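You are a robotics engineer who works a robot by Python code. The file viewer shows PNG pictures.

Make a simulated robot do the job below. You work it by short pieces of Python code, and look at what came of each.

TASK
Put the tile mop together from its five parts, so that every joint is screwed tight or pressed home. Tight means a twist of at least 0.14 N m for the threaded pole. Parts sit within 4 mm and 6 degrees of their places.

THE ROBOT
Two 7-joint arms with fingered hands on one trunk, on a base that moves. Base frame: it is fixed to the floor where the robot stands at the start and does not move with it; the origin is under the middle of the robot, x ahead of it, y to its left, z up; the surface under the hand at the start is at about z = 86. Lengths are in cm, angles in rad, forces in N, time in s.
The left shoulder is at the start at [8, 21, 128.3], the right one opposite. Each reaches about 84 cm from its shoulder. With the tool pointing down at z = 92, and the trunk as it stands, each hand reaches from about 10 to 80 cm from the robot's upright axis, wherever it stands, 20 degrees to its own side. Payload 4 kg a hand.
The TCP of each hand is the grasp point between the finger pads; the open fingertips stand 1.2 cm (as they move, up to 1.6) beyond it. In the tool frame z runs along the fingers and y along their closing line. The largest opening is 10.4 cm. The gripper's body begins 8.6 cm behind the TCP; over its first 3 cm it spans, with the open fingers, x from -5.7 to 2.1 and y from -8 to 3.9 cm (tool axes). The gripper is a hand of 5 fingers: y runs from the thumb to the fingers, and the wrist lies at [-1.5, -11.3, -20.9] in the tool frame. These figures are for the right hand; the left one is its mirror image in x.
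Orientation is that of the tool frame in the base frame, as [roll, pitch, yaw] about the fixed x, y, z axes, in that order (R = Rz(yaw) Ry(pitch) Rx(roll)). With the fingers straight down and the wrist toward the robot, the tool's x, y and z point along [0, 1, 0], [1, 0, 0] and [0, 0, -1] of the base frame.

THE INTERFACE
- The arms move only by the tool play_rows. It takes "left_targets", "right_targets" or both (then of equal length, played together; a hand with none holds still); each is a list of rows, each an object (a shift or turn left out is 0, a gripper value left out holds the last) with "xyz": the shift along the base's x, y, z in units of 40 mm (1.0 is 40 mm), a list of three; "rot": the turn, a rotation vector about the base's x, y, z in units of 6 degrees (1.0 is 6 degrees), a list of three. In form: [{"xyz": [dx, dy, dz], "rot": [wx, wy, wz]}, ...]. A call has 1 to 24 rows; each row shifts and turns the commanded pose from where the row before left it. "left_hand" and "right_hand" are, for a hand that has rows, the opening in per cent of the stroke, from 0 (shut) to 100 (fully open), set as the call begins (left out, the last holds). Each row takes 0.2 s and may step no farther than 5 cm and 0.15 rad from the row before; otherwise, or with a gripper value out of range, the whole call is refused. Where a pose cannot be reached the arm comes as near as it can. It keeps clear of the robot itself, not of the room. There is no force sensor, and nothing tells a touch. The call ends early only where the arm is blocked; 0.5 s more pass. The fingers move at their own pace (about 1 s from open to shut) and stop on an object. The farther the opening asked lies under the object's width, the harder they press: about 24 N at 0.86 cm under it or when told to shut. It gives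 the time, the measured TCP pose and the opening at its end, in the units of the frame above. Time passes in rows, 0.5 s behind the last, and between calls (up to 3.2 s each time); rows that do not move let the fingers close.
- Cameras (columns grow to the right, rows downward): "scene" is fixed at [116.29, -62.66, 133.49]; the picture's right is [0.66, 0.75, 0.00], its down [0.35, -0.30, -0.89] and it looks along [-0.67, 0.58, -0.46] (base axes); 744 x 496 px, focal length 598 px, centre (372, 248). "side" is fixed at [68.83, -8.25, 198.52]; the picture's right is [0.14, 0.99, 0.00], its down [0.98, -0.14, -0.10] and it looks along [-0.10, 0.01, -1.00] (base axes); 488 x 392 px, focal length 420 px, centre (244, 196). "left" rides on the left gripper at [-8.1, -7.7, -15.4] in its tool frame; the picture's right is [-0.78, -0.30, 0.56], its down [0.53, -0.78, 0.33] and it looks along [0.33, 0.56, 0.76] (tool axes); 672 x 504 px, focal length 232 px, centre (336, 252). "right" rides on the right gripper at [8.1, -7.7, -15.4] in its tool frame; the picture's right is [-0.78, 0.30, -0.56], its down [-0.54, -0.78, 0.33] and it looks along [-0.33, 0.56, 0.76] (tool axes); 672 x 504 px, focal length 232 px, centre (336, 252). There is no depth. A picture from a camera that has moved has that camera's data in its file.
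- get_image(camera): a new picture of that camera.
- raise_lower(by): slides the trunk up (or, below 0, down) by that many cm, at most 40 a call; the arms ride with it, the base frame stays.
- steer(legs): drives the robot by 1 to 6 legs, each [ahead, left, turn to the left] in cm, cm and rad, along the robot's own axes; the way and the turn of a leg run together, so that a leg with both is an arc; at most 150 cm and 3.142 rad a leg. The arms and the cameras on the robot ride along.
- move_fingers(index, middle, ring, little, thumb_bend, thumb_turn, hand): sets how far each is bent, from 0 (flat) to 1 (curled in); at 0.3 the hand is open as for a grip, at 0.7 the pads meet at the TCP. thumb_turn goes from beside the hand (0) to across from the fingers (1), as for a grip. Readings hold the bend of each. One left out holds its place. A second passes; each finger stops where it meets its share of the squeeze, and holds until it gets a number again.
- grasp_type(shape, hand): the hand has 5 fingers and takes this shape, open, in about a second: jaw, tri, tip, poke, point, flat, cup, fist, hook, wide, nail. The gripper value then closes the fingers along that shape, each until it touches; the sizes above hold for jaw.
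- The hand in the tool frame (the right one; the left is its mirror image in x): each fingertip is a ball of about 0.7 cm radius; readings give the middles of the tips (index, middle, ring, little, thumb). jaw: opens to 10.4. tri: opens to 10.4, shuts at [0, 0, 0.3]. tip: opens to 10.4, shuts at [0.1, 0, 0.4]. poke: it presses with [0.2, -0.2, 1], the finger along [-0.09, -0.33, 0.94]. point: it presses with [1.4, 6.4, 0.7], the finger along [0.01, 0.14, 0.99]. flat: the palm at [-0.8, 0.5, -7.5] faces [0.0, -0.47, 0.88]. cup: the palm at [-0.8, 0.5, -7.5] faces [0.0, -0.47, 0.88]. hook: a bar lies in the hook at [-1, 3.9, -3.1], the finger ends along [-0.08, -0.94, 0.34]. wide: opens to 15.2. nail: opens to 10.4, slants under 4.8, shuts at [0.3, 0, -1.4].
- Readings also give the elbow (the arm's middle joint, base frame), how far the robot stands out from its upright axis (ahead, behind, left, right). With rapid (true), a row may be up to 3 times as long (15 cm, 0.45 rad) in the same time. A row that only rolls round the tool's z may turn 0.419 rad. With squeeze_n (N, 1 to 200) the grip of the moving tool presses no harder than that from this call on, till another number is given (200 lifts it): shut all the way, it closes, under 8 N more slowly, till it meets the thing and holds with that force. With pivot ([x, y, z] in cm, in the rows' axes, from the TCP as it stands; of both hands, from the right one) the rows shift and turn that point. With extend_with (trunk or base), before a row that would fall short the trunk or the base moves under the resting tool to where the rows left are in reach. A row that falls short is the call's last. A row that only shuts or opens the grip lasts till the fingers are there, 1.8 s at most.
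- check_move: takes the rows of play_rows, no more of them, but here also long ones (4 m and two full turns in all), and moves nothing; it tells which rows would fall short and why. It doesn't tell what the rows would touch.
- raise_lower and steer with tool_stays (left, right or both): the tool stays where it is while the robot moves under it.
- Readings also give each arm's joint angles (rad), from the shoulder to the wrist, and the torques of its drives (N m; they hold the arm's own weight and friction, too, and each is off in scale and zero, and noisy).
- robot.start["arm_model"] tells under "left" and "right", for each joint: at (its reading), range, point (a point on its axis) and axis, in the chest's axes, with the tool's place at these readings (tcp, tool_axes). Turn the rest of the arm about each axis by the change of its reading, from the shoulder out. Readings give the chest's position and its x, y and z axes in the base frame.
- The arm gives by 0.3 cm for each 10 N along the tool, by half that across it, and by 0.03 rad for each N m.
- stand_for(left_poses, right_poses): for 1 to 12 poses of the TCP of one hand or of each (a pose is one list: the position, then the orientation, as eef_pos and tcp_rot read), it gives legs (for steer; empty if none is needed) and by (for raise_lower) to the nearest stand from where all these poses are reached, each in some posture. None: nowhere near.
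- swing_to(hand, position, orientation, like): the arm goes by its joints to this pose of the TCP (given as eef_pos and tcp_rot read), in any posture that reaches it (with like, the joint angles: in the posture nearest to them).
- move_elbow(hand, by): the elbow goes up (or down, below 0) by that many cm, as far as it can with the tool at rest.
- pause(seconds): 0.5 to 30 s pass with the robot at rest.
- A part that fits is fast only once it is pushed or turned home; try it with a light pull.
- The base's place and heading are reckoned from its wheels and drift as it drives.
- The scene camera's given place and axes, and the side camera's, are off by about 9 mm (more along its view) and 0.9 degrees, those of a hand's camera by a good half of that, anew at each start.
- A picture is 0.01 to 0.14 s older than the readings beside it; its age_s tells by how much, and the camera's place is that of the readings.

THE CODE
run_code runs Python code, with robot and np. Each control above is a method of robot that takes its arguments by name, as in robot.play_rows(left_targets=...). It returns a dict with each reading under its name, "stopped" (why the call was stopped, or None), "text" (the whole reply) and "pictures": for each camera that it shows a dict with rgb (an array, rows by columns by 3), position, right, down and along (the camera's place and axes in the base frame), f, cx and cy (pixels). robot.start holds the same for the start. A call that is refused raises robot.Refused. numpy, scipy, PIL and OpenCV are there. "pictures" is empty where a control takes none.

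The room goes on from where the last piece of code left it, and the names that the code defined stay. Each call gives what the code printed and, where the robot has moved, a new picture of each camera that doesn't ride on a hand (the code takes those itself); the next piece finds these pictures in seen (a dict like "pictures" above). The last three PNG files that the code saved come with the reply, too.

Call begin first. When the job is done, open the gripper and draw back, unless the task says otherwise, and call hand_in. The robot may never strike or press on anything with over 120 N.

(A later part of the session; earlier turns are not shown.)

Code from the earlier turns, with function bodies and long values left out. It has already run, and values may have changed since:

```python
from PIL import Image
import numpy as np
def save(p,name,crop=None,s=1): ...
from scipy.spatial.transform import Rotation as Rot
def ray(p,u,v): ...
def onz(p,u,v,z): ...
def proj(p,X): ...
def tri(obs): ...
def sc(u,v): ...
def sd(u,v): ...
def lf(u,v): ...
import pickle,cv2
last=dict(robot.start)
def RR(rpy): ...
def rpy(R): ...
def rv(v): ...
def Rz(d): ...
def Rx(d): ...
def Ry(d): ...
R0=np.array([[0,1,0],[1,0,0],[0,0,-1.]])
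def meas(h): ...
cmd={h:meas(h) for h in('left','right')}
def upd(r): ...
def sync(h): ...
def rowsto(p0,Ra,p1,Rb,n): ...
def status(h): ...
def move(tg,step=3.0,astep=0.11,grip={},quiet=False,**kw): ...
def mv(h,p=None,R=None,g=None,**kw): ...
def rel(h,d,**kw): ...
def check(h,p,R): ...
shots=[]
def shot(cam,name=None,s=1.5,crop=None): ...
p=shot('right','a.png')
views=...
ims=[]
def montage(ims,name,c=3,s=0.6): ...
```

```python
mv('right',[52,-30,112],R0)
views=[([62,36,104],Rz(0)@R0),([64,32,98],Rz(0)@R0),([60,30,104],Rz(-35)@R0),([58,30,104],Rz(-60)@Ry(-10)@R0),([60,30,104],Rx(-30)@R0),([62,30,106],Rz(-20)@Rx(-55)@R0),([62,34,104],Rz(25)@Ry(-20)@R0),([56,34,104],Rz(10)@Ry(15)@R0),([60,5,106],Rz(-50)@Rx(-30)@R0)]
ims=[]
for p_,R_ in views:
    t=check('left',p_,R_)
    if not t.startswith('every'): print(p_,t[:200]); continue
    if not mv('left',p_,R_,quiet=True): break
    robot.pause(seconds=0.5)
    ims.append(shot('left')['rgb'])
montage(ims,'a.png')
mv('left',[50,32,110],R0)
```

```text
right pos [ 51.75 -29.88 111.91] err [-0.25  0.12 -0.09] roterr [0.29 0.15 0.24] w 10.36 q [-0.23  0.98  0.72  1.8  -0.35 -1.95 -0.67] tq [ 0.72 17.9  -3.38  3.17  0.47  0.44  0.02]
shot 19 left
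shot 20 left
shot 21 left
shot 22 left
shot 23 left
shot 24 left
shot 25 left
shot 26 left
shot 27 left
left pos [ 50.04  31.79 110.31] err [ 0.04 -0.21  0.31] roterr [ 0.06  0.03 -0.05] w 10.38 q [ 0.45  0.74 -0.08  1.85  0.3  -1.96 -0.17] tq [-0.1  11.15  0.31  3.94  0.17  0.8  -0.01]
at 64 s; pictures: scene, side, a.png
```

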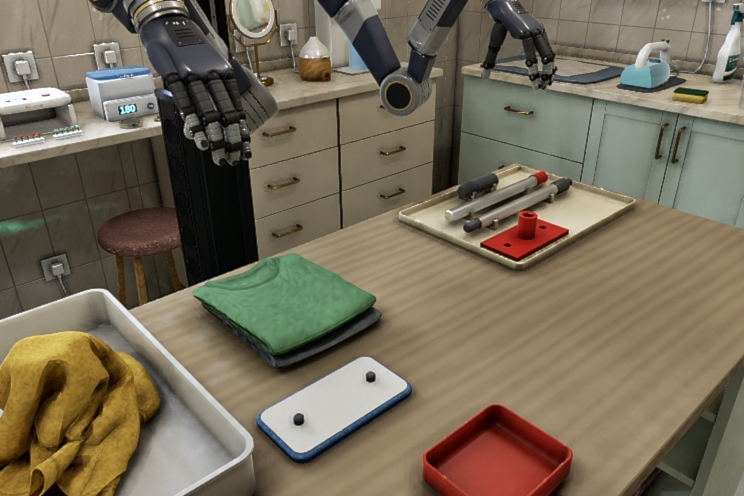

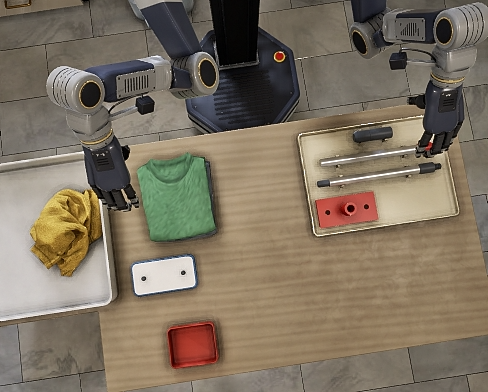

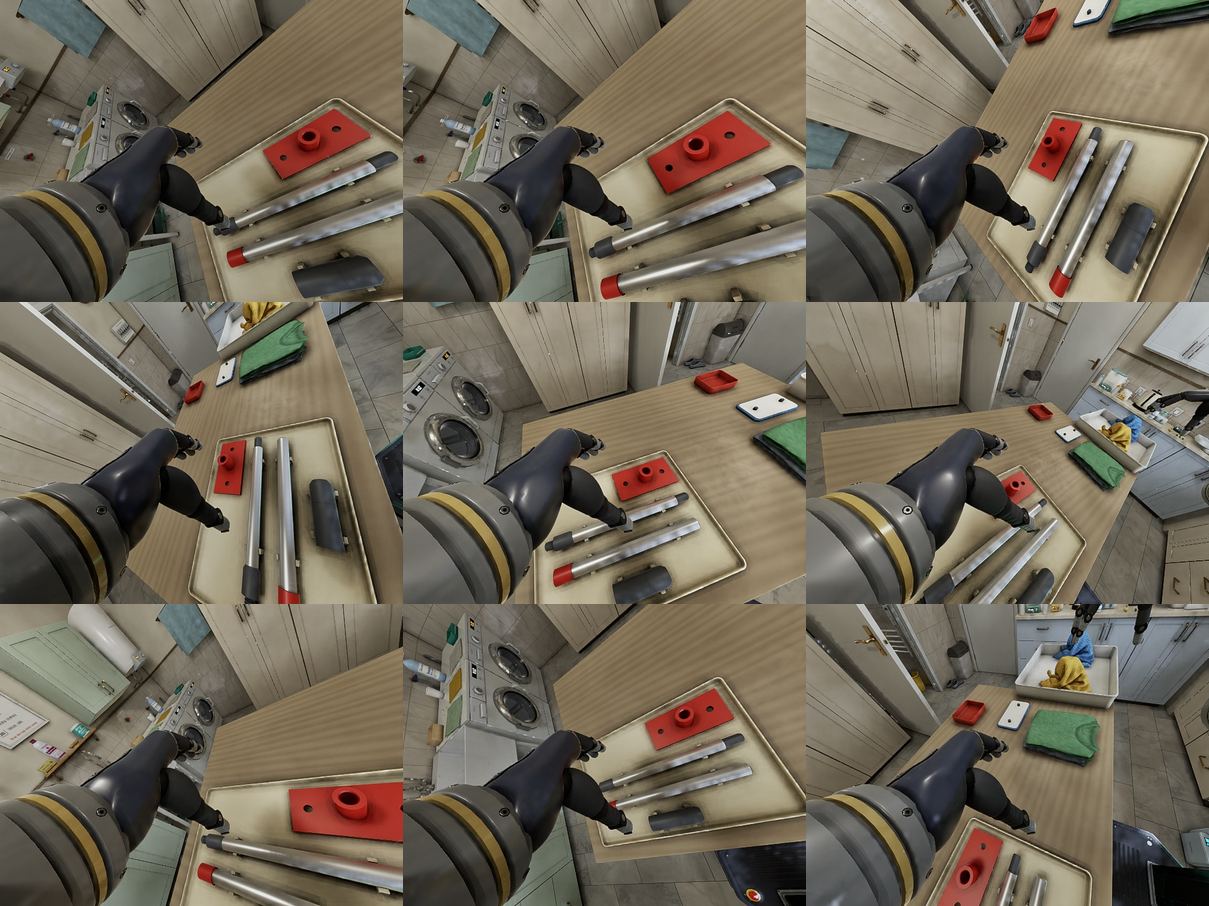

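```python
from scipy import ndimage as ndi
from scipy.optimize import least_squares
pts0={'sock':[64.0,19.5,91.0],'h1':[64.1,14.3,87.0],'h2':[64.1,24.7,87.0],'p1':[75.0,-36.1,87.8],'p2':[75.0,-25.8,87.8]}
rad={'sock':0.9,'h1':0.55,'h2':0.55,'p1':0.6,'p2':0.6}
def blob(p,X,r,frac=0.6,U=4,uv=None):
    d=np.array(X)-p['position']; z=d@p['along']
    if z<3: return None
    c=proj(p,X) if uv is None else np.array(uv); rp=p['f']*r/z*np.linalg.norm(d)/z
    W=int(rp*2+9); H,Wd=p['rgb'].shape[:2]
    x0,y0=int(c[0])-W,int(c[1])-W
    x0c,y0c=max(x0,0),max(y0,0);x1,y1=min(x0+2*W,Wd),min(y0+2*W,H)
    if x1-x0c<10 or y1-y0c<10: return None
    a=cv2.resize(p['rgb'][y0c:y1,x0c:x1].astype(np.float32),None,fx=U,fy=U,interpolation=cv2.INTER_CUBIC)
    r_=a[...,0]
    red=(a[...,0]>1.7*a[...,1])&(a[...,0]>90)
    white=a.min(2)>170
    ref=red if red.sum()>white.sum() else white
    if ref.sum()<50: return None
    m=r_<frac*np.median(r_[ref])
    lab,n=ndi.label(m);best=None
    for i in range(1,n+1):
        k=ndi.binary_fill_holes(lab==i)
        if k[0].any() or k[-1].any() or k[:,0].any() or k[:,-1].any(): continue
        ar=k.sum()/U/U
        if ar<0.15*np.pi*(p['f']*r/z)**2 or ar>3*np.pi*rp**2: continue
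        yy,xx=np.nonzero(k);cc=np.array([(xx.mean()+.5)/U+x0c,(yy.mean()+.5)/U+y0c])
        dd=np.linalg.norm(cc-c)
        if best is None or dd<best[0]: best=(dd,cc,k,a)
    return best
obs=[];tiles=[]
for i,p in enumerate(shots):
    for k,X in pts0.items():
        b=blob(p,X,rad[k],0.4 if k=='sock' else 0.6)
        if b is None: continue
        obs.append((i,k,b[1]))
        a=np.clip(b[3],0,255).astype(np.uint8).copy(); e=b[2]^ndi.binary_erosion(b[2]); a[e]=[0,255,0]
        a=cv2.resize(a,(100,100),interpolation=cv2.INTER_AREA); cv2.putText(a,f'{i}{k}',(2,12),0,0.45,(0,255,255),1); tiles.append(a)
montage(tiles,'a.png',12,1)
print(len(obs))
```

```text
84
at 64 s; pictures: a.png
```

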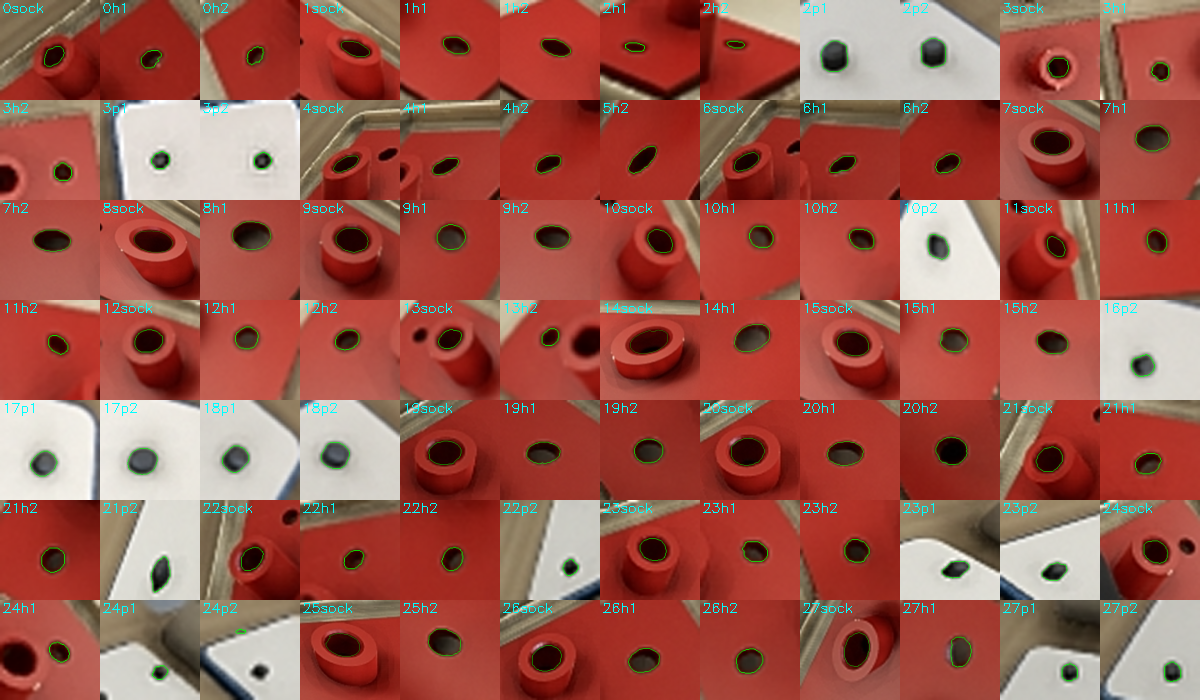

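```python
obs=[o for o in obs if not (o[0]==24 and o[1]=='p2')]
def Cm(p):
    M=np.stack([p['right'],p['down'],p['along']],1); u,s,vt=np.linalg.svd(M); return u@vt
sift=cv2.SIFT_create(contrastThreshold=0.02)
def handmask(cam):
    m=np.full((504,672),255,np.uint8)
    poly=np.array([[330,215],[420,190],[672,290],[672,504],[470,504],[400,370],[290,395],[290,350],[345,290]])
    if cam=='left': poly[:,0]=672-poly[:,0]
    cv2.fillPoly(m,[poly],0); return m
F=[]
for p in shots:
    g=cv2.resize(cv2.cvtColor(p['rgb'],cv2.COLOR_RGB2GRAY),None,fx=2,fy=2,interpolation=cv2.INTER_CUBIC)
    m=cv2.resize(handmask(p['cam']),None,fx=2,fy=2) if p['cam'] in cmd else None
    k,d=sift.detectAndCompute(g,m)
    F.append((np.array([[(a.pt[0]+.25)/2,(a.pt[1]+.25)/2] for a in k]),d))
bf=cv2.BFMatcher();par={}
def find(a):
    while par.setdefault(a,a)!=a: a=par[a]
    return a
for i in range(len(shots)):
    for j in range(i):
        for m,n in bf.knnMatch(F[i][1],F[j][1],k=2):
            if m.distance<0.72*n.distance:
                a,b=F[i][0][m.queryIdx],F[j][0][m.trainIdx]
                try: X,e=tri([(shots[i],*a),(shots[j],*b)])
                except: continue
                if max(np.abs(e).max(1))<9 and all((X-shots[q]['position'])@shots[q]['along']>12 for q in(i,j)):
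                    par[find((i,m.queryIdx))]=find((j,m.trainIdx))
tr={}
for a in list(par): tr.setdefault(find(a),[]).append(a)
tracks=[]
for t in tr.values():
    if len(t)<3 or len(set(a for a,b in t))<len(t): continue
    X,e=tri([(shots[a],*F[a][0][b]) for a,b in t])
    if np.abs(e).max()<9 and np.linalg.norm(X)<600: tracks.append((X,[(a,F[a][0][b]) for a,b in t]))
print(len(tracks),sum(len(t[1]) for t in tracks))
names=list(pts0)
allp=[np.array(pts0[k]) for k in names]+[t[0] for t in tracks]
O=[(i,names.index(k),uv,0.3) for i,k,uv in obs]+[(a,len(names)+n,uv,0.6) for n,t in enumerate(tracks) for a,uv in t[1]]
cams=['left','right','scene','side']
def BA(O,allp,sig=(0.04,0.001)):
    vi=np.array([o[0] for o in O]);pi=np.array([o[1] for o in O]);UV=np.array([o[2] for o in O]);w=1/np.array([o[3] for o in O])
    nv=len(shots);ci=np.array([cams.index(p['cam']) for p in shots])
    C=np.array([Cm(p) for p in shots]);Pp=np.array([p['position'] for p in shots]);f=np.array([p['f'] for p in shots]);cc=np.array([[p['cx'],p['cy']] for p in shots])
    sv=np.array([[sig[0]]*3+[sig[1]]*3 if p['cam'] in cmd else [1e-4]*6 for p in shots])
    sc_=np.array([[.5]*3+[.01]*3]*2+[[1]*3+[.02]*3]*2)
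    def res(x):
        d=x[:24].reshape(4,6)*sc_;e=x[24:24+6*nv].reshape(nv,6)*sv;X=x[24+6*nv:].reshape(-1,3)
        D=d[ci]+e
        Cn=C@Rot.from_rotvec(D[:,3:]).as_matrix();Pn=Pp+np.einsum('nij,nj->ni',C,D[:,:3])
        Y=np.einsum('nji,nj->ni',Cn[vi],X[pi]-Pn[vi])
        r=(cc[vi]+f[vi,None]*Y[:,:2]/Y[:,2:]-UV)*w[:,None]
        return np.r_[r.ravel(),x[:24+6*nv]]
    from scipy.sparse import lil_matrix
    x0=np.r_[np.zeros(24+6*nv),np.ravel(allp)]
    Sp=lil_matrix((2*len(O)+24+6*nv,len(x0)),dtype=int)
    for n in range(len(O)):
        for a in(2*n,2*n+1):
            Sp[a,6*ci[vi[n]]:6*ci[vi[n]]+6]=1;Sp[a,24+6*vi[n]:30+6*vi[n]]=1;Sp[a,24+6*nv+3*pi[n]:27+6*nv+3*pi[n]]=1
    for a in range(24+6*nv): Sp[2*len(O)+a,a]=1
    from scipy.optimize._numdiff import approx_derivative,group_columns
    import scipy.sparse as sp, scipy.sparse.linalg as spl
    Sp=Sp.tocsr();grp=group_columns(Sp);x=x0.copy()
    for it in range(25):
        r=res(x);J=approx_derivative(res,x,method='2-point',abs_step=1e-5,sparsity=(Sp,grp))
        rr=np.linalg.norm(r[:2*len(O)].reshape(-1,2),axis=1);ww=np.r_[np.repeat(1/(1+(rr/(6 if it<3 else 2))**2),2),np.ones(24+6*nv)]
        Hh=(J.T@sp.diags(ww)@J+1e-4*sp.eye(len(x))).tocsc();x=x-spl.spsolve(Hh,J.T@(ww*r))
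    cov=spl.splu(Hh).solve(np.eye(len(x))[:,:24])[:24]
    r=res(x)[:2*len(O)].reshape(-1,2)/w[:,None]
    return x[:24].reshape(4,6)*sc_,x[24:24+6*nv].reshape(nv,6)*sv,x[24+6*nv:].reshape(-1,3),r,np.sqrt(np.diag(cov)).reshape(4,6)*sc_
D,E,X,r,sd_=BA(O,allp)
np.set_printoptions(precision=3)
print(D,'\n',sd_,'\n',E.std(0));print(dict(zip(names,X[:5])))
print('res',np.median(np.abs(r[:len(obs)])),np.median(np.abs(r[len(obs):])))
np.set_printoptions(precision=2)
```

```text
843 3273
[[-0.532 -0.13  -0.778  0.007 -0.005  0.002]
 [ 0.085  0.236 -0.314  0.004 -0.002 -0.001]
 [-0.129 -0.206  0.418  0.001  0.013  0.013]
 [-0.001 -0.606  0.052  0.006 -0.002  0.005]] 
 [[0.031 0.033 0.034 0.001 0.001 0.001]
 [0.031 0.031 0.033 0.001 0.001 0.001]
 [0.524 0.628 0.449 0.008 0.006 0.009]
 [0.291 0.561 0.133 0.005 0.002 0.001]] 
 [0.042 0.035 0.03  0.001 0.001 0.001]
{'sock': array([64.337, 19.772, 91.207]), 'h1': array([64.376, 14.577, 87.333]), 'h2': array([64.366, 24.974, 87.337]), 'p1': array([ 74.271, -35.813,  87.433]), 'p2': array([ 74.27 , -25.4  ,  87.426])}
res 0.09092307214714879 0.18765711761236048
at 64 s; pictures: none, as the robot has not moved
```

```python
CAL=dict(zip(cams,D))
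def cor(p,cam,e=np.zeros(6)):
    if p.get('cor'): return p
    d=CAL[cam]+e;C=Cm(p);p['raw']={k:p[k] for k in('position','right','down','along')}
    p['position']=p['position']+C@d[:3];Cn=C@rv(d[3:]);p['right'],p['down'],p['along']=Cn.T;p['cor']=True;p['cam']=cam
    return p
for p,e in zip(shots,E): cor(p,p['cam'],e)
def shot(cam,name=None,s=1.5,crop=None):
    p=cor(robot.get_image(camera=cam)['pictures'][cam],cam)
    p['hands']={h:meas(h) for h in cmd}
    shots.append(p)
    if name: save(p,name,crop,s)
    print('shot',len(shots)-1,cam)
    return p
def projN(p,X):
    d=np.asarray(X,float)-p['position'];z=d@p['along']
    return np.stack([p['cx']+p['f']*(d@p['right'])/z,p['cy']+p['f']*(d@p['down'])/z],-1)
def rect(p,o,eu,ev,ur,vr,s=30,grid=1,lab=True):
    # view of the plane o+u*eu+v*ev; u to the right, v downward
    o,eu,ev=map(lambda a:np.array(a,float),(o,eu,ev))
    us=np.arange(ur[0]*s,ur[1]*s)/s+.5/s;vs=np.arange(vr[0]*s,vr[1]*s)/s+.5/s
    X=o+us[None,:,None]*eu+vs[:,None,None]*ev
    uv=(projN(p,X)-.5).astype(np.float32)
    a=cv2.remap(p['rgb'],uv[...,0],uv[...,1],cv2.INTER_CUBIC)
    if grid:
        b=a.copy()
        for u in np.arange(np.ceil(ur[0]/grid)*grid,ur[1],grid):
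            x=int(round((u-ur[0])*s));cv2.line(b,(x,0),(x,a.shape[0]),(0,255,255),1)
        for v in np.arange(np.ceil(vr[0]/grid)*grid,vr[1],grid):
            y=int(round((v-vr[0])*s));cv2.line(b,(0,y),(a.shape[1],y),(0,255,255),1)
        a=cv2.addWeighted(a,.75,b,.25,0)
        if lab:
            for u in np.arange(np.ceil(ur[0]/grid)*grid,ur[1],grid): cv2.putText(a,'%g'%u,(int((u-ur[0])*s)+1,11),0,0.38,(255,255,0),1)
            for v in np.arange(np.ceil(vr[0]/grid)*grid,vr[1],grid): cv2.putText(a,'%g'%v,(1,int((v-vr[0])*s)-1),0,0.38,(255,255,0),1)
    return a
def top(p,z,xr,yr,s=30,grid=1): return rect(p,[0,0,z],[0,1,0],[1,0,0],yr,xr,s,grid)
def sv(a,n): Image.fromarray(a).save(n)
sv(np.vstack([top(shots[i],88.4,(42,61),(10,48),32) for i in(6,10)]),'a.png')
sv(np.vstack([top(shots[i],87.33,(58,70),(9,30),45) for i in(9,20)]),'b.png')
sv(np.vstack([top(shots[i],87.0,(68,81),(-42,-20),45) for i in(17,18)]),'c.png')
```

```text
at 64 s; pictures: a.png, b.png, c.png
```

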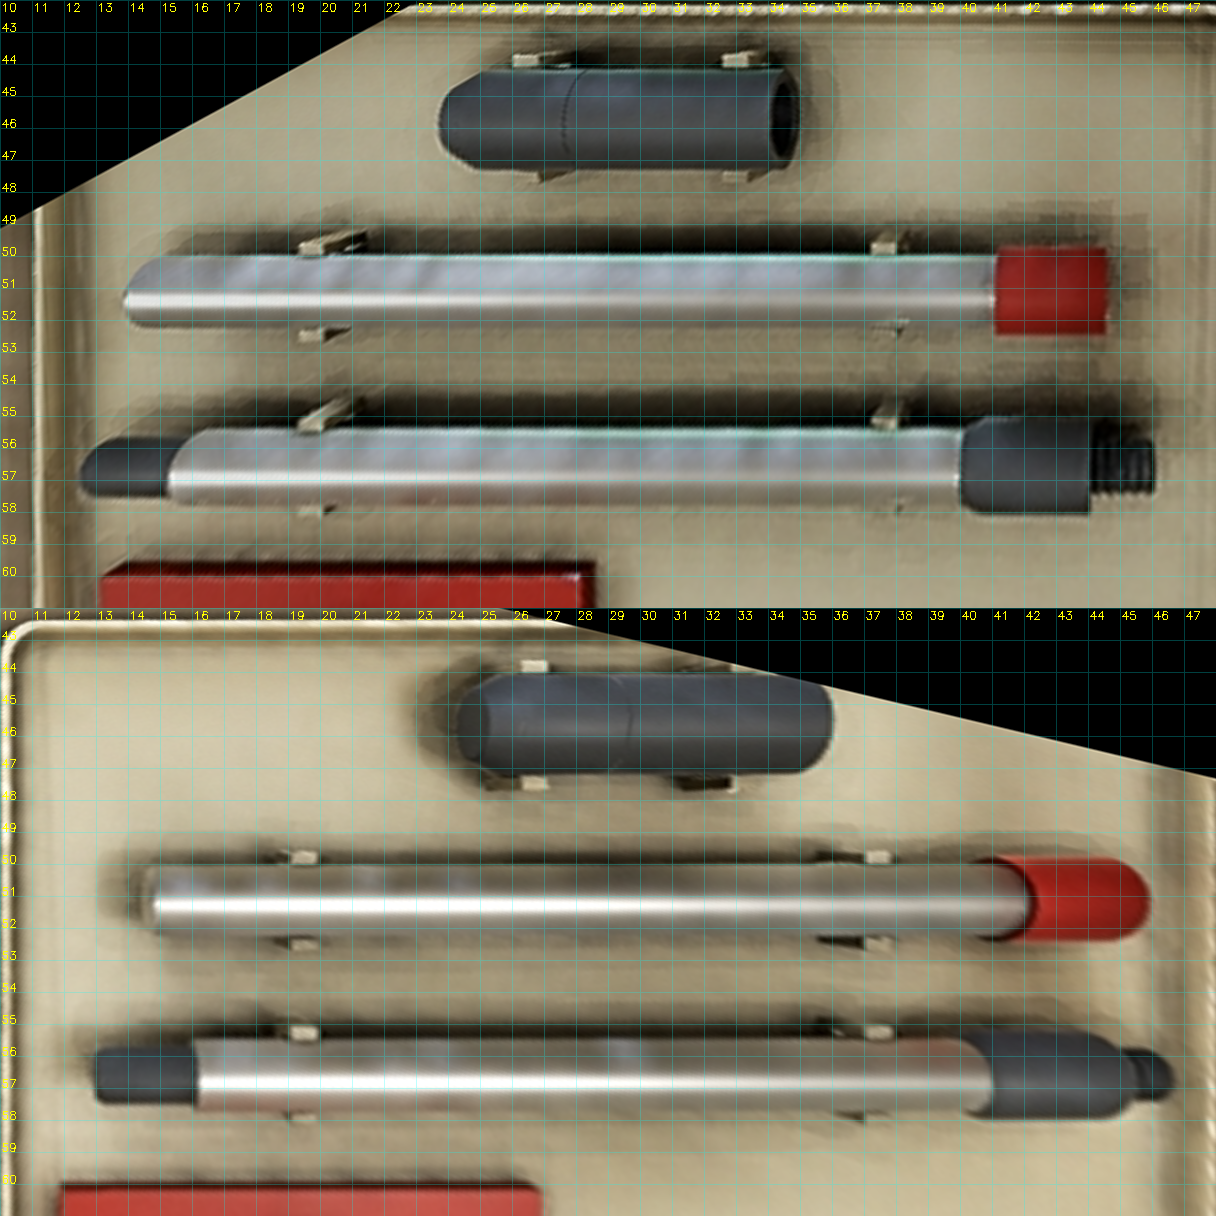

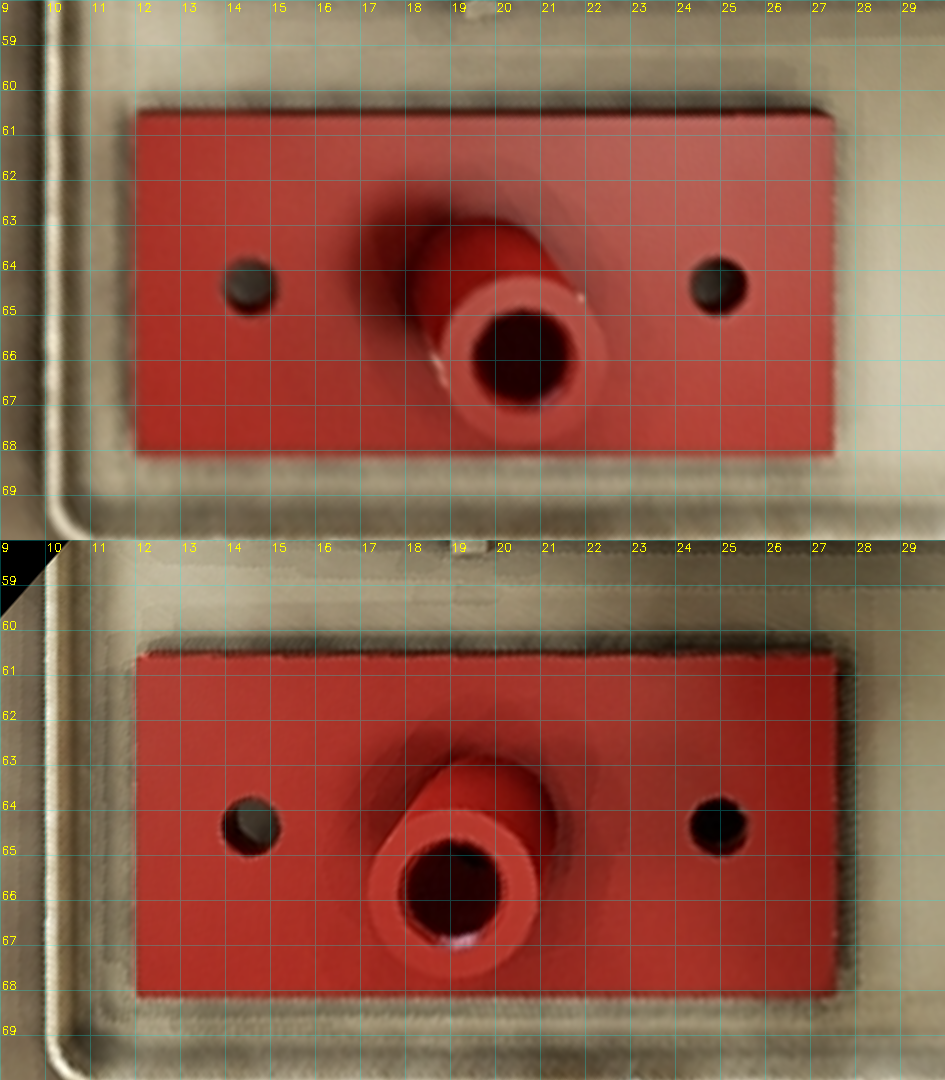

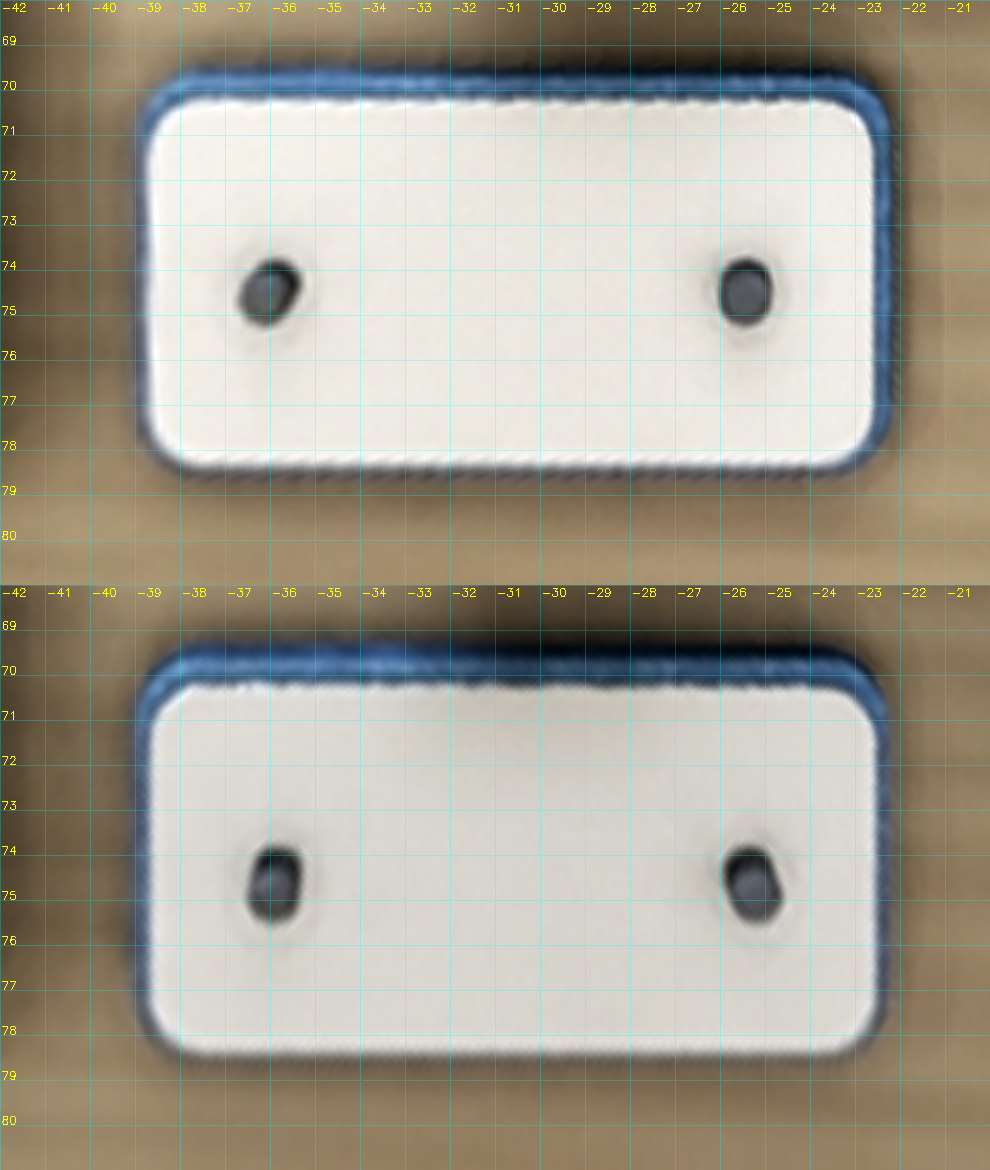

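```python
AM=robot.start['arm_model']
def FK(h,q,chest=None):
    m=AM[h];R=np.eye(3);t=np.zeros(3);pts=[]
    for i in range(7):
        a=np.array(m['axis'][i]);a=a/np.linalg.norm(a);c=np.array(m['point'][i]);pts.append(R@c+t)
        Ri=rv(a*(q[i]-m['at'][i]));t=t+R@(c-Ri@c);R=R@Ri
    Cc=np.array(last['chest axes']).T;c0=np.array(last['chest position'] if chest is None else chest)
    return c0+Cc@(R@np.array(m['tcp'])+t),Cc@R@np.array(m['tool_axes']).T,[c0+Cc@a for a in pts]
def IK(h,p,R,q0,chest=None,margin=0.08):
    lo,hi=np.array(AM[h]['range']).T;lo=lo+margin;hi=hi-margin;q0=np.clip(q0,lo+1e-4,hi-1e-4)
    def f(q):
        a,B,_=FK(h,q,chest);return np.r_[a-p,20*Rot.from_matrix(B@R.T).as_rotvec(),0.05*(q-q0)]
    s=least_squares(f,q0,bounds=(lo,hi),xtol=1e-4,ftol=1e-5);return s.x,np.linalg.norm(s.fun[:6])
for h in cmd: print(FK(h,last[h+'_joint angles'])[0],meas(h)[0])
print(check('right',[64.4,19.8,89.3],R0))
print(check('right',[74.3,-30.6,89],R0))
r=upd(robot.grasp_type(shape='tri',hand='right'));print(r['right_fingertips'],r['right_grip_width'],r['right_bend'])
for g in(55,30):
    mv('right',g=g,quiet=True);upd(robot.pause(seconds=0.5));print(g,last['right_fingertips'],last['right_grip_width'],last['right_bend'])
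shot('right','a.png')
```

```text
[ 49.76  31.7  110.47] [ 50.04  31.79 110.31]
[ 51.64 -30.07 112.05] [ 51.81 -30.03 112.03]
right hand would fall short: row 8 (row 8: joint 4 at its end (1 is at the shoulder); short by 2.5 cm and 0.0 rad; the last pose is in reach with the trunk moved by -10.0 cm; with extend_with the robot looks for a place from which the rows are in reach)
right fingertips at the last pose, as now bent (base frame): [[70.0, 20.3, 89.0], [70.1, 18.6, 88.9], [70.1, 16.9, 89.2], [69.9, 15.4, 91.1], [58.3, 19.7, 89.1]]
every row is in reach
right fingertips at the last pose, as now bent (base frame): [[79.9, -30.1, 88.6], [80.0, -31.8, 88.5], [80.0, -33.5, 88.9], [79.8, -35.0, 90.8], [68.2, -30.7, 88.7]]
[[0.88, 5.8, 0.26], [-0.92, 5.9, 0.42], [-2.45, -0.8, -5.01], [-3.7, -0.9, -5.62], [-0.04, -5.89, 0.19]] 10.21 [0.31, 0.3, 0.92, 0.92, 0.3, 0.97]
55 [[0.91, 3.46, 0.47], [-0.78, 3.41, 0.39], [-2.5, -0.69, -5.54], [-3.63, -0.75, -6.15], [0.01, -3.65, 0.31]] 5.64 [0.48, 0.48, 0.95, 0.96, 0.48, 1.0]
30 [[0.97, 2.24, 0.4], [-0.82, 2.23, 0.4], [-2.58, -0.65, -5.54], [-3.63, -0.75, -6.15], [-0.04, -2.39, 0.37]] 2.98 [0.58, 0.58, 0.95, 0.96, 0.59, 1.0]
shot 28 right
at 68 s; pictures: scene, side, a.png
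```

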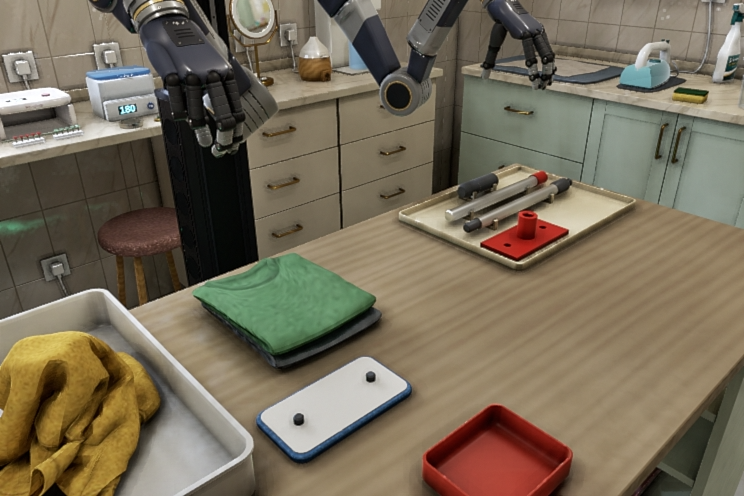

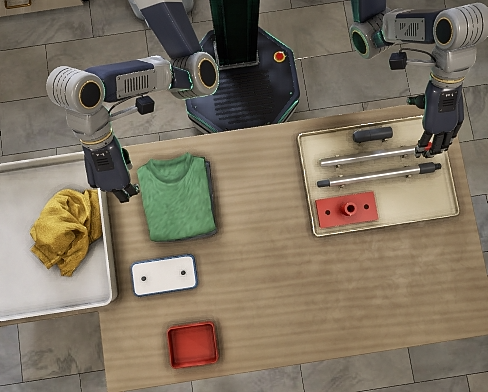

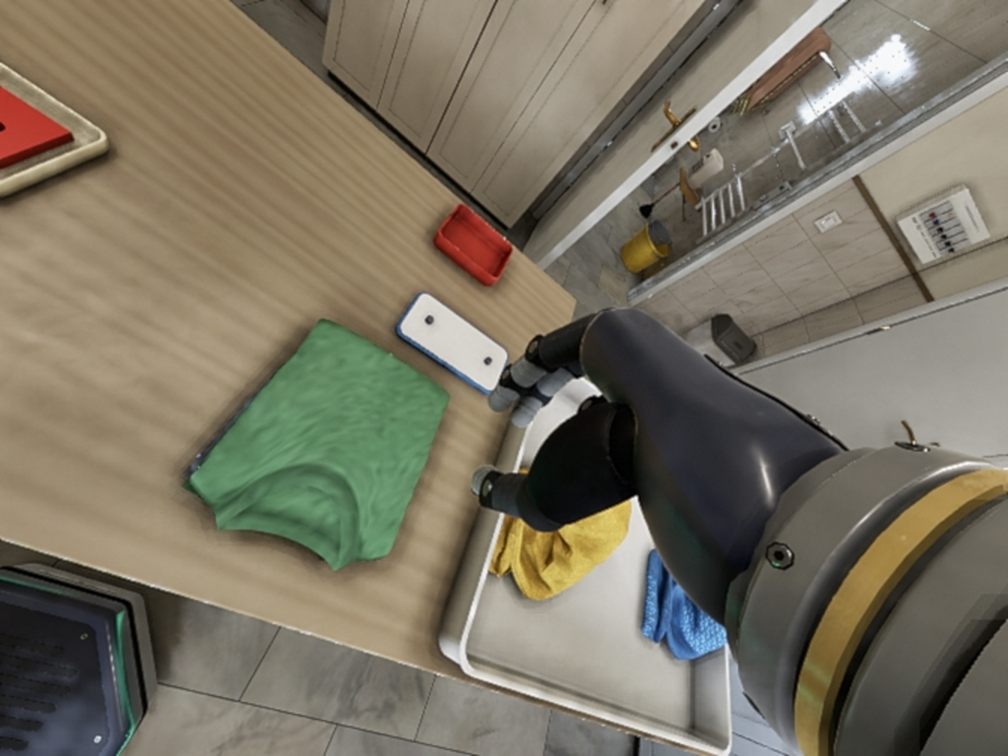

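```python
mv('left',[50,52,112],Rz(15)@R0)
mv('right',[56,-15,114],R0,g=60)
def trunk(by,**kw):
    upd(robot.raise_lower(by=by,**kw))
    for h in cmd:
        if kw.get('tool_stays') not in (h,'both'): cmd[h]=(cmd[h][0]+[0,0,by],cmd[h][1])
        status(h)
    print(last['chest position'],last['left_elbow'],last['right_elbow'])
trunk(-10)
print(check('right',[64.37,19.77,89.3],R0))
mv('right',[64.37,19.77,97],R0)
print(last['right_elbow'],last['right_fingertips'])
shot('right','a.png');
```

```text
left pos [ 49.84  51.92 112.18] err [-0.16 -0.08  0.18] roterr [-0.13  0.06 -0.21] w 10.38 q [ 0.75  0.96  0.03  1.44  0.29 -1.82 -0.36] tq [-0.38 13.71 -0.05  4.84  0.29  0.91  0.  ]
right pos [ 55.93 -15.14 114.07] err [-0.07 -0.14  0.07] roterr [0.17 0.15 0.24] w 6.22 q [-0.53  1.02  0.57  1.68 -0.52 -1.85 -0.3 ] tq [ 0.04 17.96 -2.99  4.26  0.3   0.71  0.05]
left pos [ 49.79  51.94 102.21] err [-0.21 -0.06  0.21] roterr [-0.12  0.   -0.21] w 10.38 q [ 0.75  0.97  0.03  1.45  0.29 -1.82 -0.36] tq [-0.08 13.8  -0.18  4.57  0.31  0.93 -0.05]
right pos [ 55.82 -15.19 104.14] err [-0.18 -0.19  0.14] roterr [0.17 0.15 0.24] w 6.22 q [-0.54  1.02  0.57  1.68 -0.52 -1.84 -0.3 ] tq [ 0.14 17.76 -3.01  4.02  0.28  0.69  0.16]
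[0.28, -0.06, 118.29] [25.08, 37.01, 99.56] [28.54, -7.33, 101.19]
every row is in reach
right fingertips at the last pose, as now bent (base frame): [[68.0, 20.6, 88.9], [68.0, 18.9, 88.9], [63.5, 17.1, 94.8], [63.4, 16.0, 95.5], [60.3, 19.6, 89.0]]
right pos [64.26 19.73 96.99] err [-0.11 -0.04 -0.01] roterr [0.17 0.15 0.24] w 6.25 q [-0.76  1.46  0.34  0.24 -0.76 -1.18  0.74] tq [ 0.   26.23 -0.43  7.33 -0.35  0.5   0.02]
[29.03, -0.18, 112.64] [[0.95, 3.78, 0.37], [-0.8, 3.77, 0.4], [-2.58, -0.65, -5.54], [-3.63, -0.75, -6.15], [0.02, -3.88, 0.23]]
shot 29 right
at 77 s; pictures: scene, side, a.png
```

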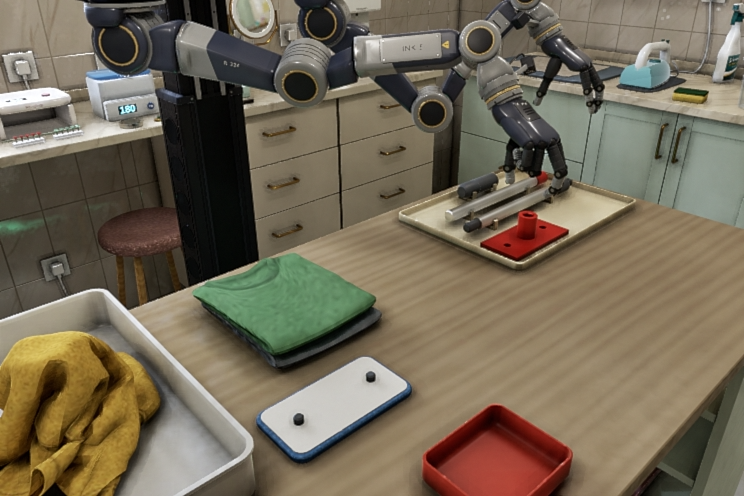

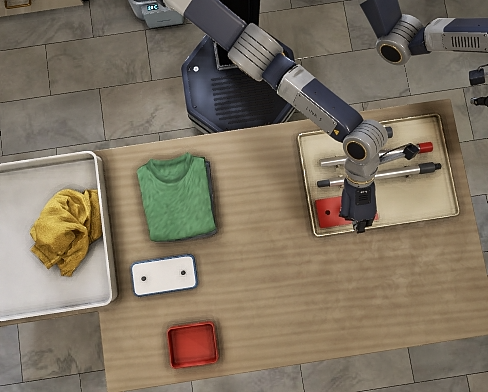

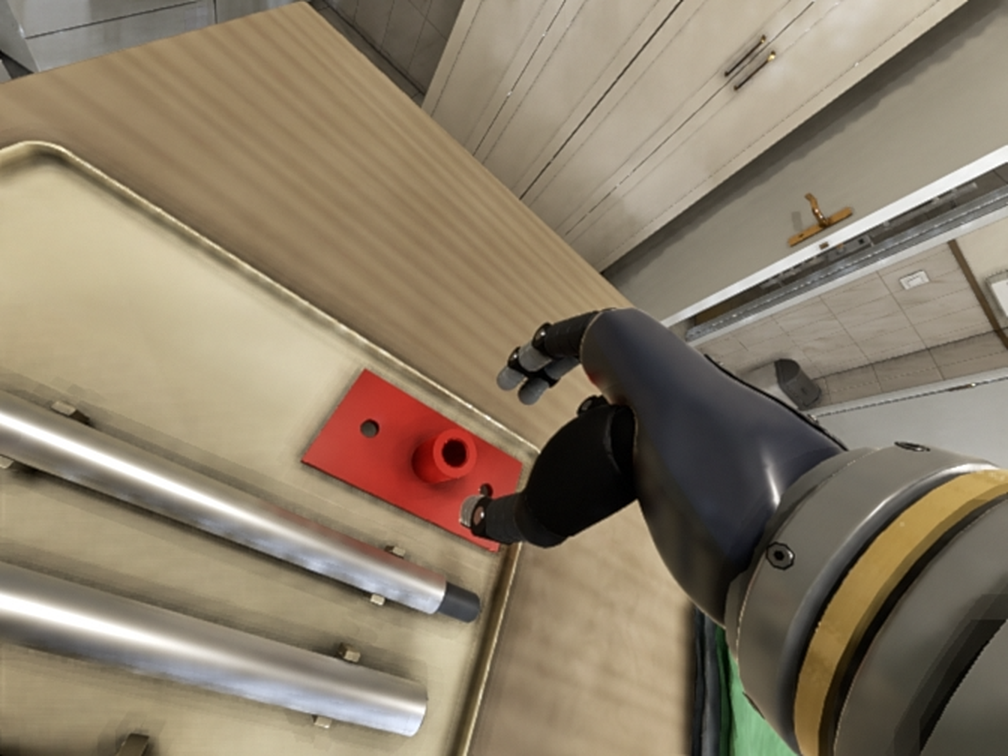

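```python
mv('right',[64.47,19.78,89.5],R0,step=1.5)
shot('right')
mv('right',g=0,squeeze_n=20)
upd(robot.pause(seconds=0.5));status('right');print(last['right_fingertips'])
shot('right','a.png',4,(200,220,420,400));
```

```text
right pos [64.36 19.82 89.5 ] err [-0.11  0.04  0.  ] roterr [0.17 0.15 0.24] w 6.25 q [-0.73  1.4   0.3   0.09 -0.78 -1.01  0.86] tq [ 0.21 26.53 -0.51  7.71 -0.41  0.47  0.04]
shot 30 right
right pos [64.34 19.83 89.5 ] err [-0.13  0.05  0.  ] roterr [0.17 0.26 0.24] w 0.03 q [-0.73  1.4   0.3   0.09 -0.78 -1.01  0.86] tq [ 0.22 27.09 -0.5   7.41 -0.45  0.42  0.12]
right pos [64.35 19.82 89.5 ] err [-0.12  0.04  0.  ] roterr [0.17 0.26 0.24] w 0.03 q [-0.73  1.4   0.3   0.09 -0.78 -1.01  0.86] tq [ 0.18 27.04 -0.51  7.55 -0.39  0.45  0.09]
[[1.15, 0.1, 0.29], [-0.74, 0.15, 0.28], [-2.33, -0.75, -6.09], [-3.6, -0.61, -6.7], [0.09, -0.14, 0.23]]
shot 31 right
at 82 s; pictures: scene, side, a.png
```

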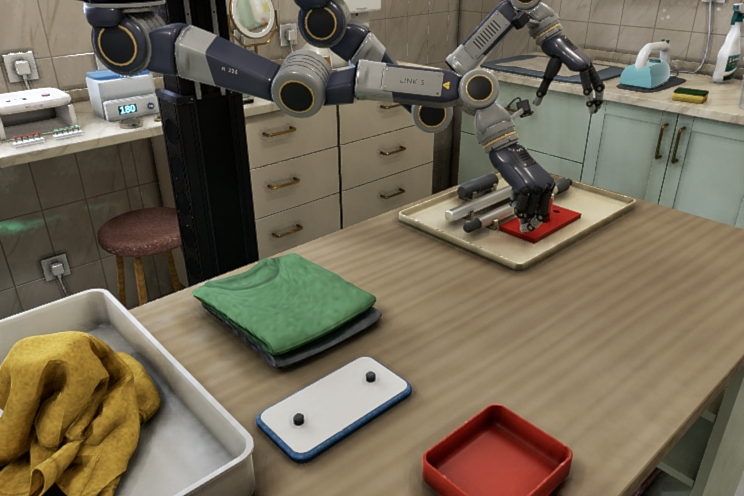

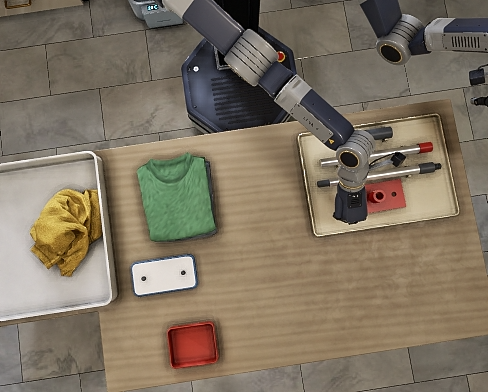

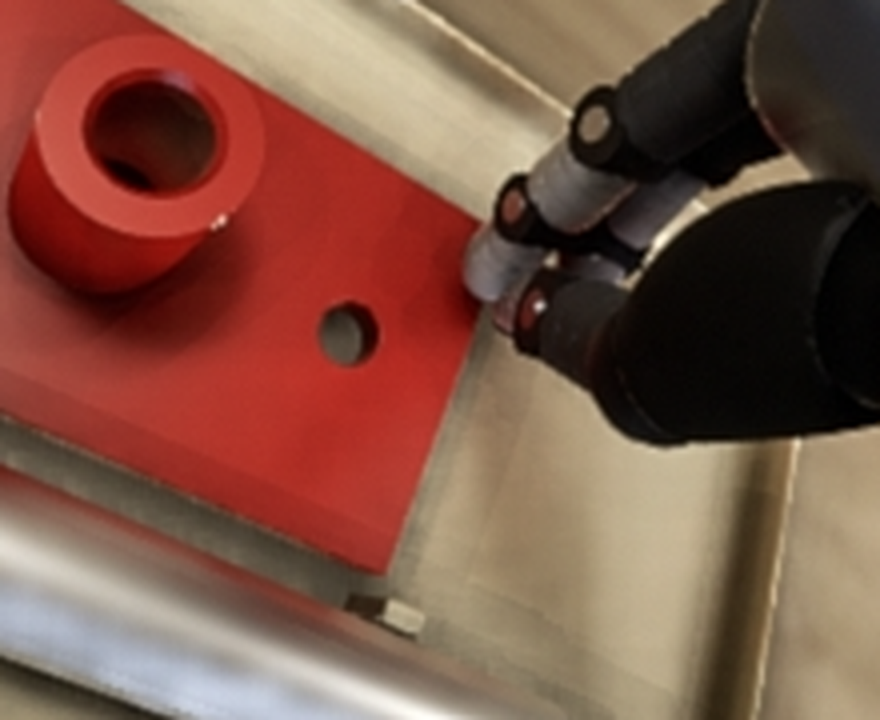

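```python
p=shots[30]
a=cv2.resize(p['rgb'][200:400,200:420],None,fx=5,fy=5,interpolation=cv2.INTER_CUBIC)
pp,R=p['hands']['right']
for t in [[0.95, 3.78, 0.37], [-0.8, 3.77, 0.4],[0.02, -3.88, 0.23],[0,0,0]]:
    uv=(proj(p,pp+R@t)-[200,200])*5;cv2.circle(a,tuple(map(int,uv)),5,(0,255,0),-1)
for z in(91.33,87.33,89.1):
  for th in np.arange(0,6.28,.2):
    uv=(proj(p,[64.37+1.6*np.cos(th),19.77+1.6*np.sin(th),z])-[200,200])*5;cv2.circle(a,tuple(map(int,uv)),2,(0,255,255),-1)
sv(a,'a.png')
save(shots[31],'b.png',None,1.5)
sv(top(shots[31],87.33,(56,72),(14,38),40),'c.png')
```

```text
at 82 s; pictures: a.png, b.png, c.png
```

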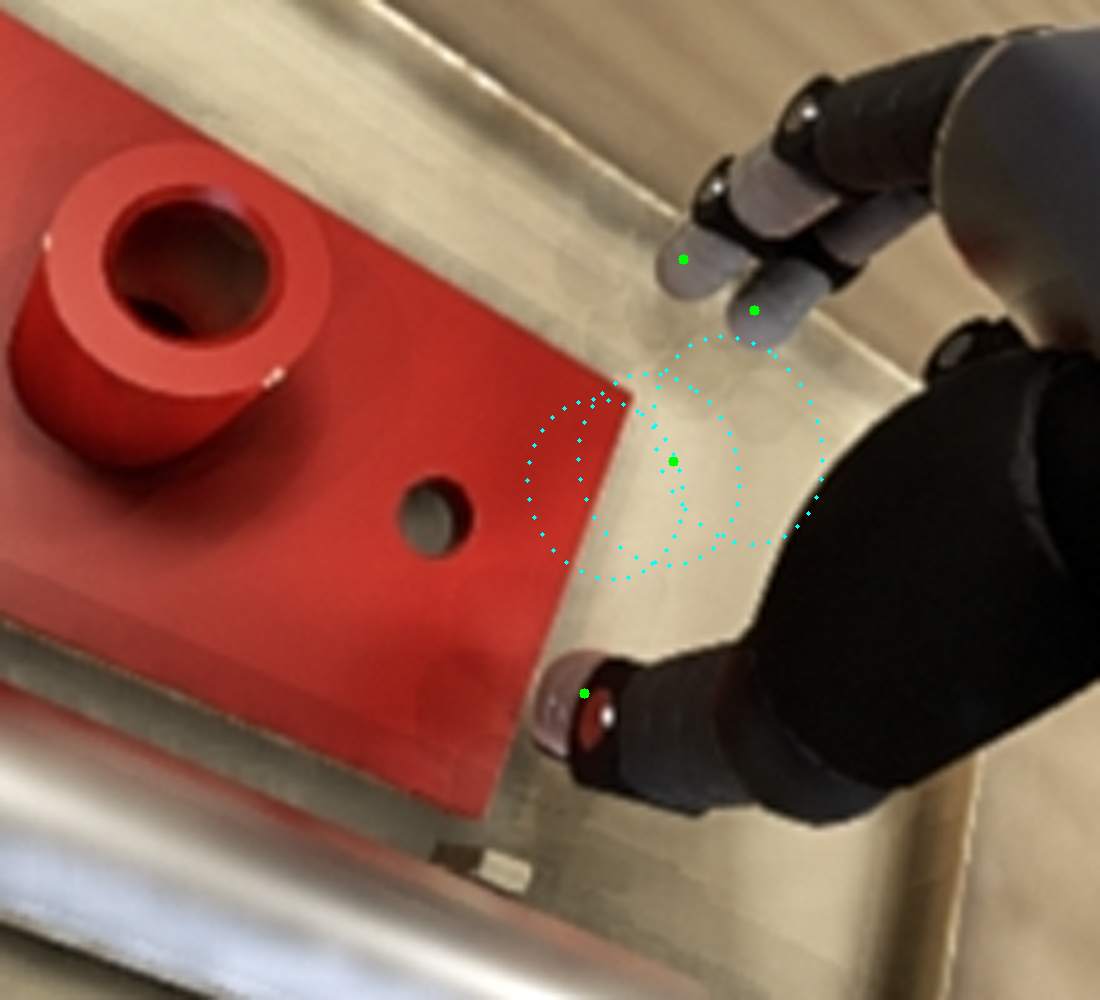

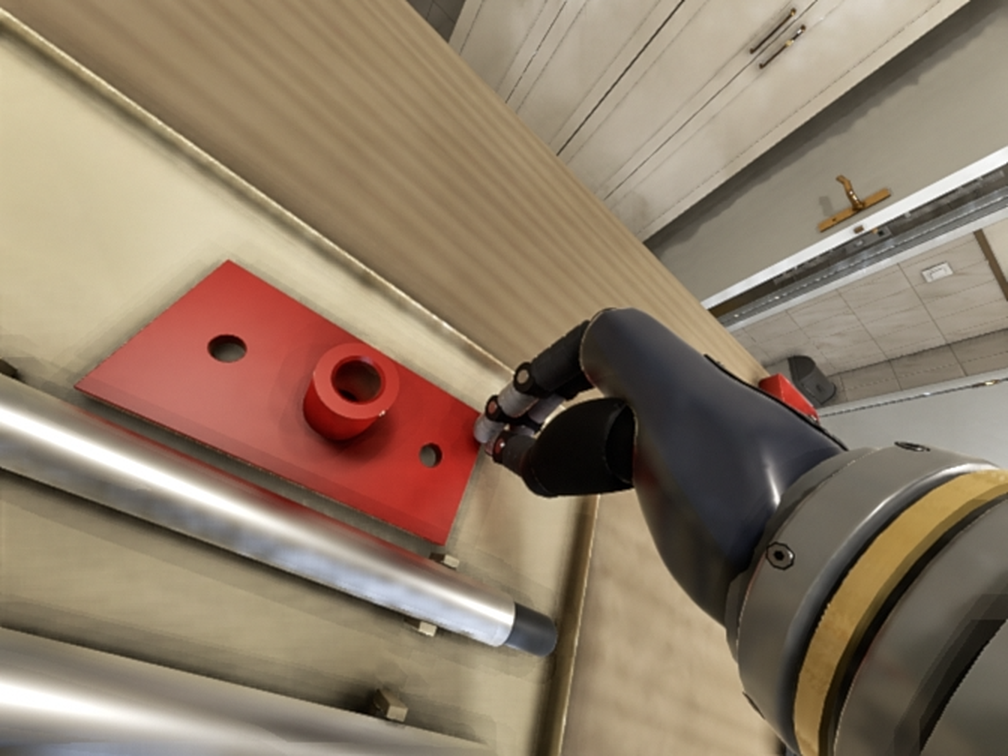

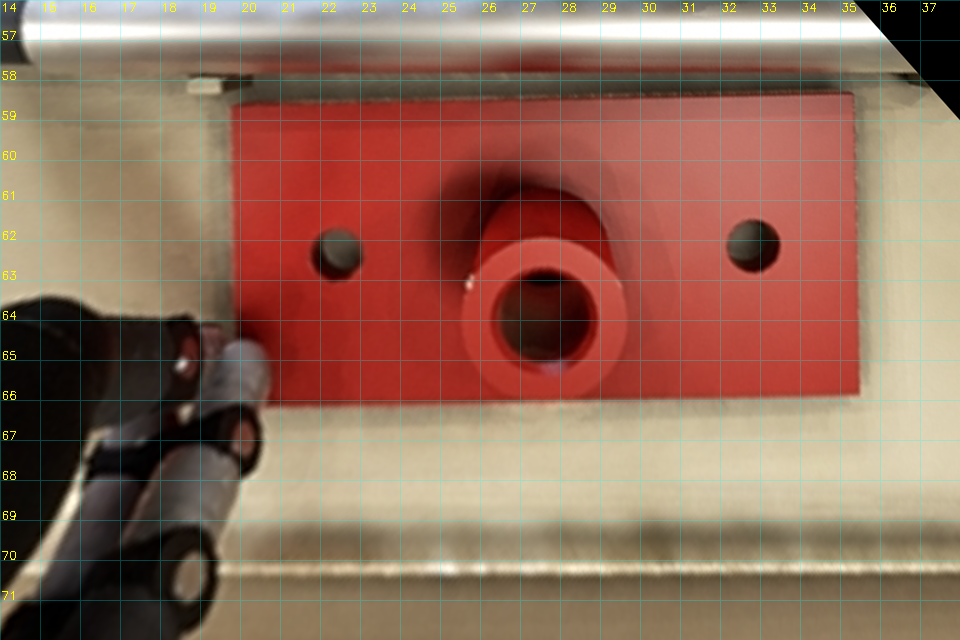

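```python
mv('right',[63,15,100],R0,step=2)
mv('right',[58,-2,104],R0,g=60)
def look(h,target,campos,Rpref,uv=(336,252)):
    # hand pose that puts the camera at campos with target at pixel uv, nearest to Rpref
    p=[s for s in shots if s['cam']==h][-1];pp,R=p['hands'][h] if 'hands' in p else p['tcp']
    o,d=ray(p,*uv);ot=R.T@(o-pp);dt=R.T@d
    w=np.array(target,float)-campos;w/=np.linalg.norm(w);a=Rpref@dt
    ax=np.cross(a,w);Rn=rv(ax/np.linalg.norm(ax)*np.arccos(np.clip(a@w,-1,1)))@Rpref
    return np.array(campos)-Rn@ot,Rn
pl,Rl=look('left',[58,-2,106],np.array([57,20,110.]),Rx(-70)@R0,(480,170))
print(pl,Rl.T,check('left',pl,Rl))
```

```text
right pos [62.96 14.82 99.99] err [-0.04 -0.18 -0.01] roterr [0.29 0.15 0.3 ] w 0.03 q [-0.79  1.3   0.39  0.69 -0.72 -1.36  0.5 ] tq [ 0.31 25.73 -2.51  6.04 -0.29  0.49  0.12]
right pos [ 57.95  -2.32 104.02] err [-0.05 -0.32  0.02] roterr [0.29 0.15 0.3 ] w 6.25 q [-0.73  1.08  0.48  1.44 -0.62 -1.72  0.01] tq [ 0.34 21.05 -3.24  4.26 -0.05  0.6   0.13]
[56.9   7.52 94.71] [[ 0.11  0.44 -0.89]
 [ 0.87 -0.48 -0.13]
 [-0.49 -0.76 -0.44]] every row is in reach
left fingertips at the last pose, as now bent (base frame): [[61.6, 4.1, 94.6], [61.8, 4.7, 93.0], [62.3, 5.7, 91.6], [63.1, 8.0, 91.2], [51.6, 10.1, 95.5]]
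at 86 s; pictures: scene, side
```

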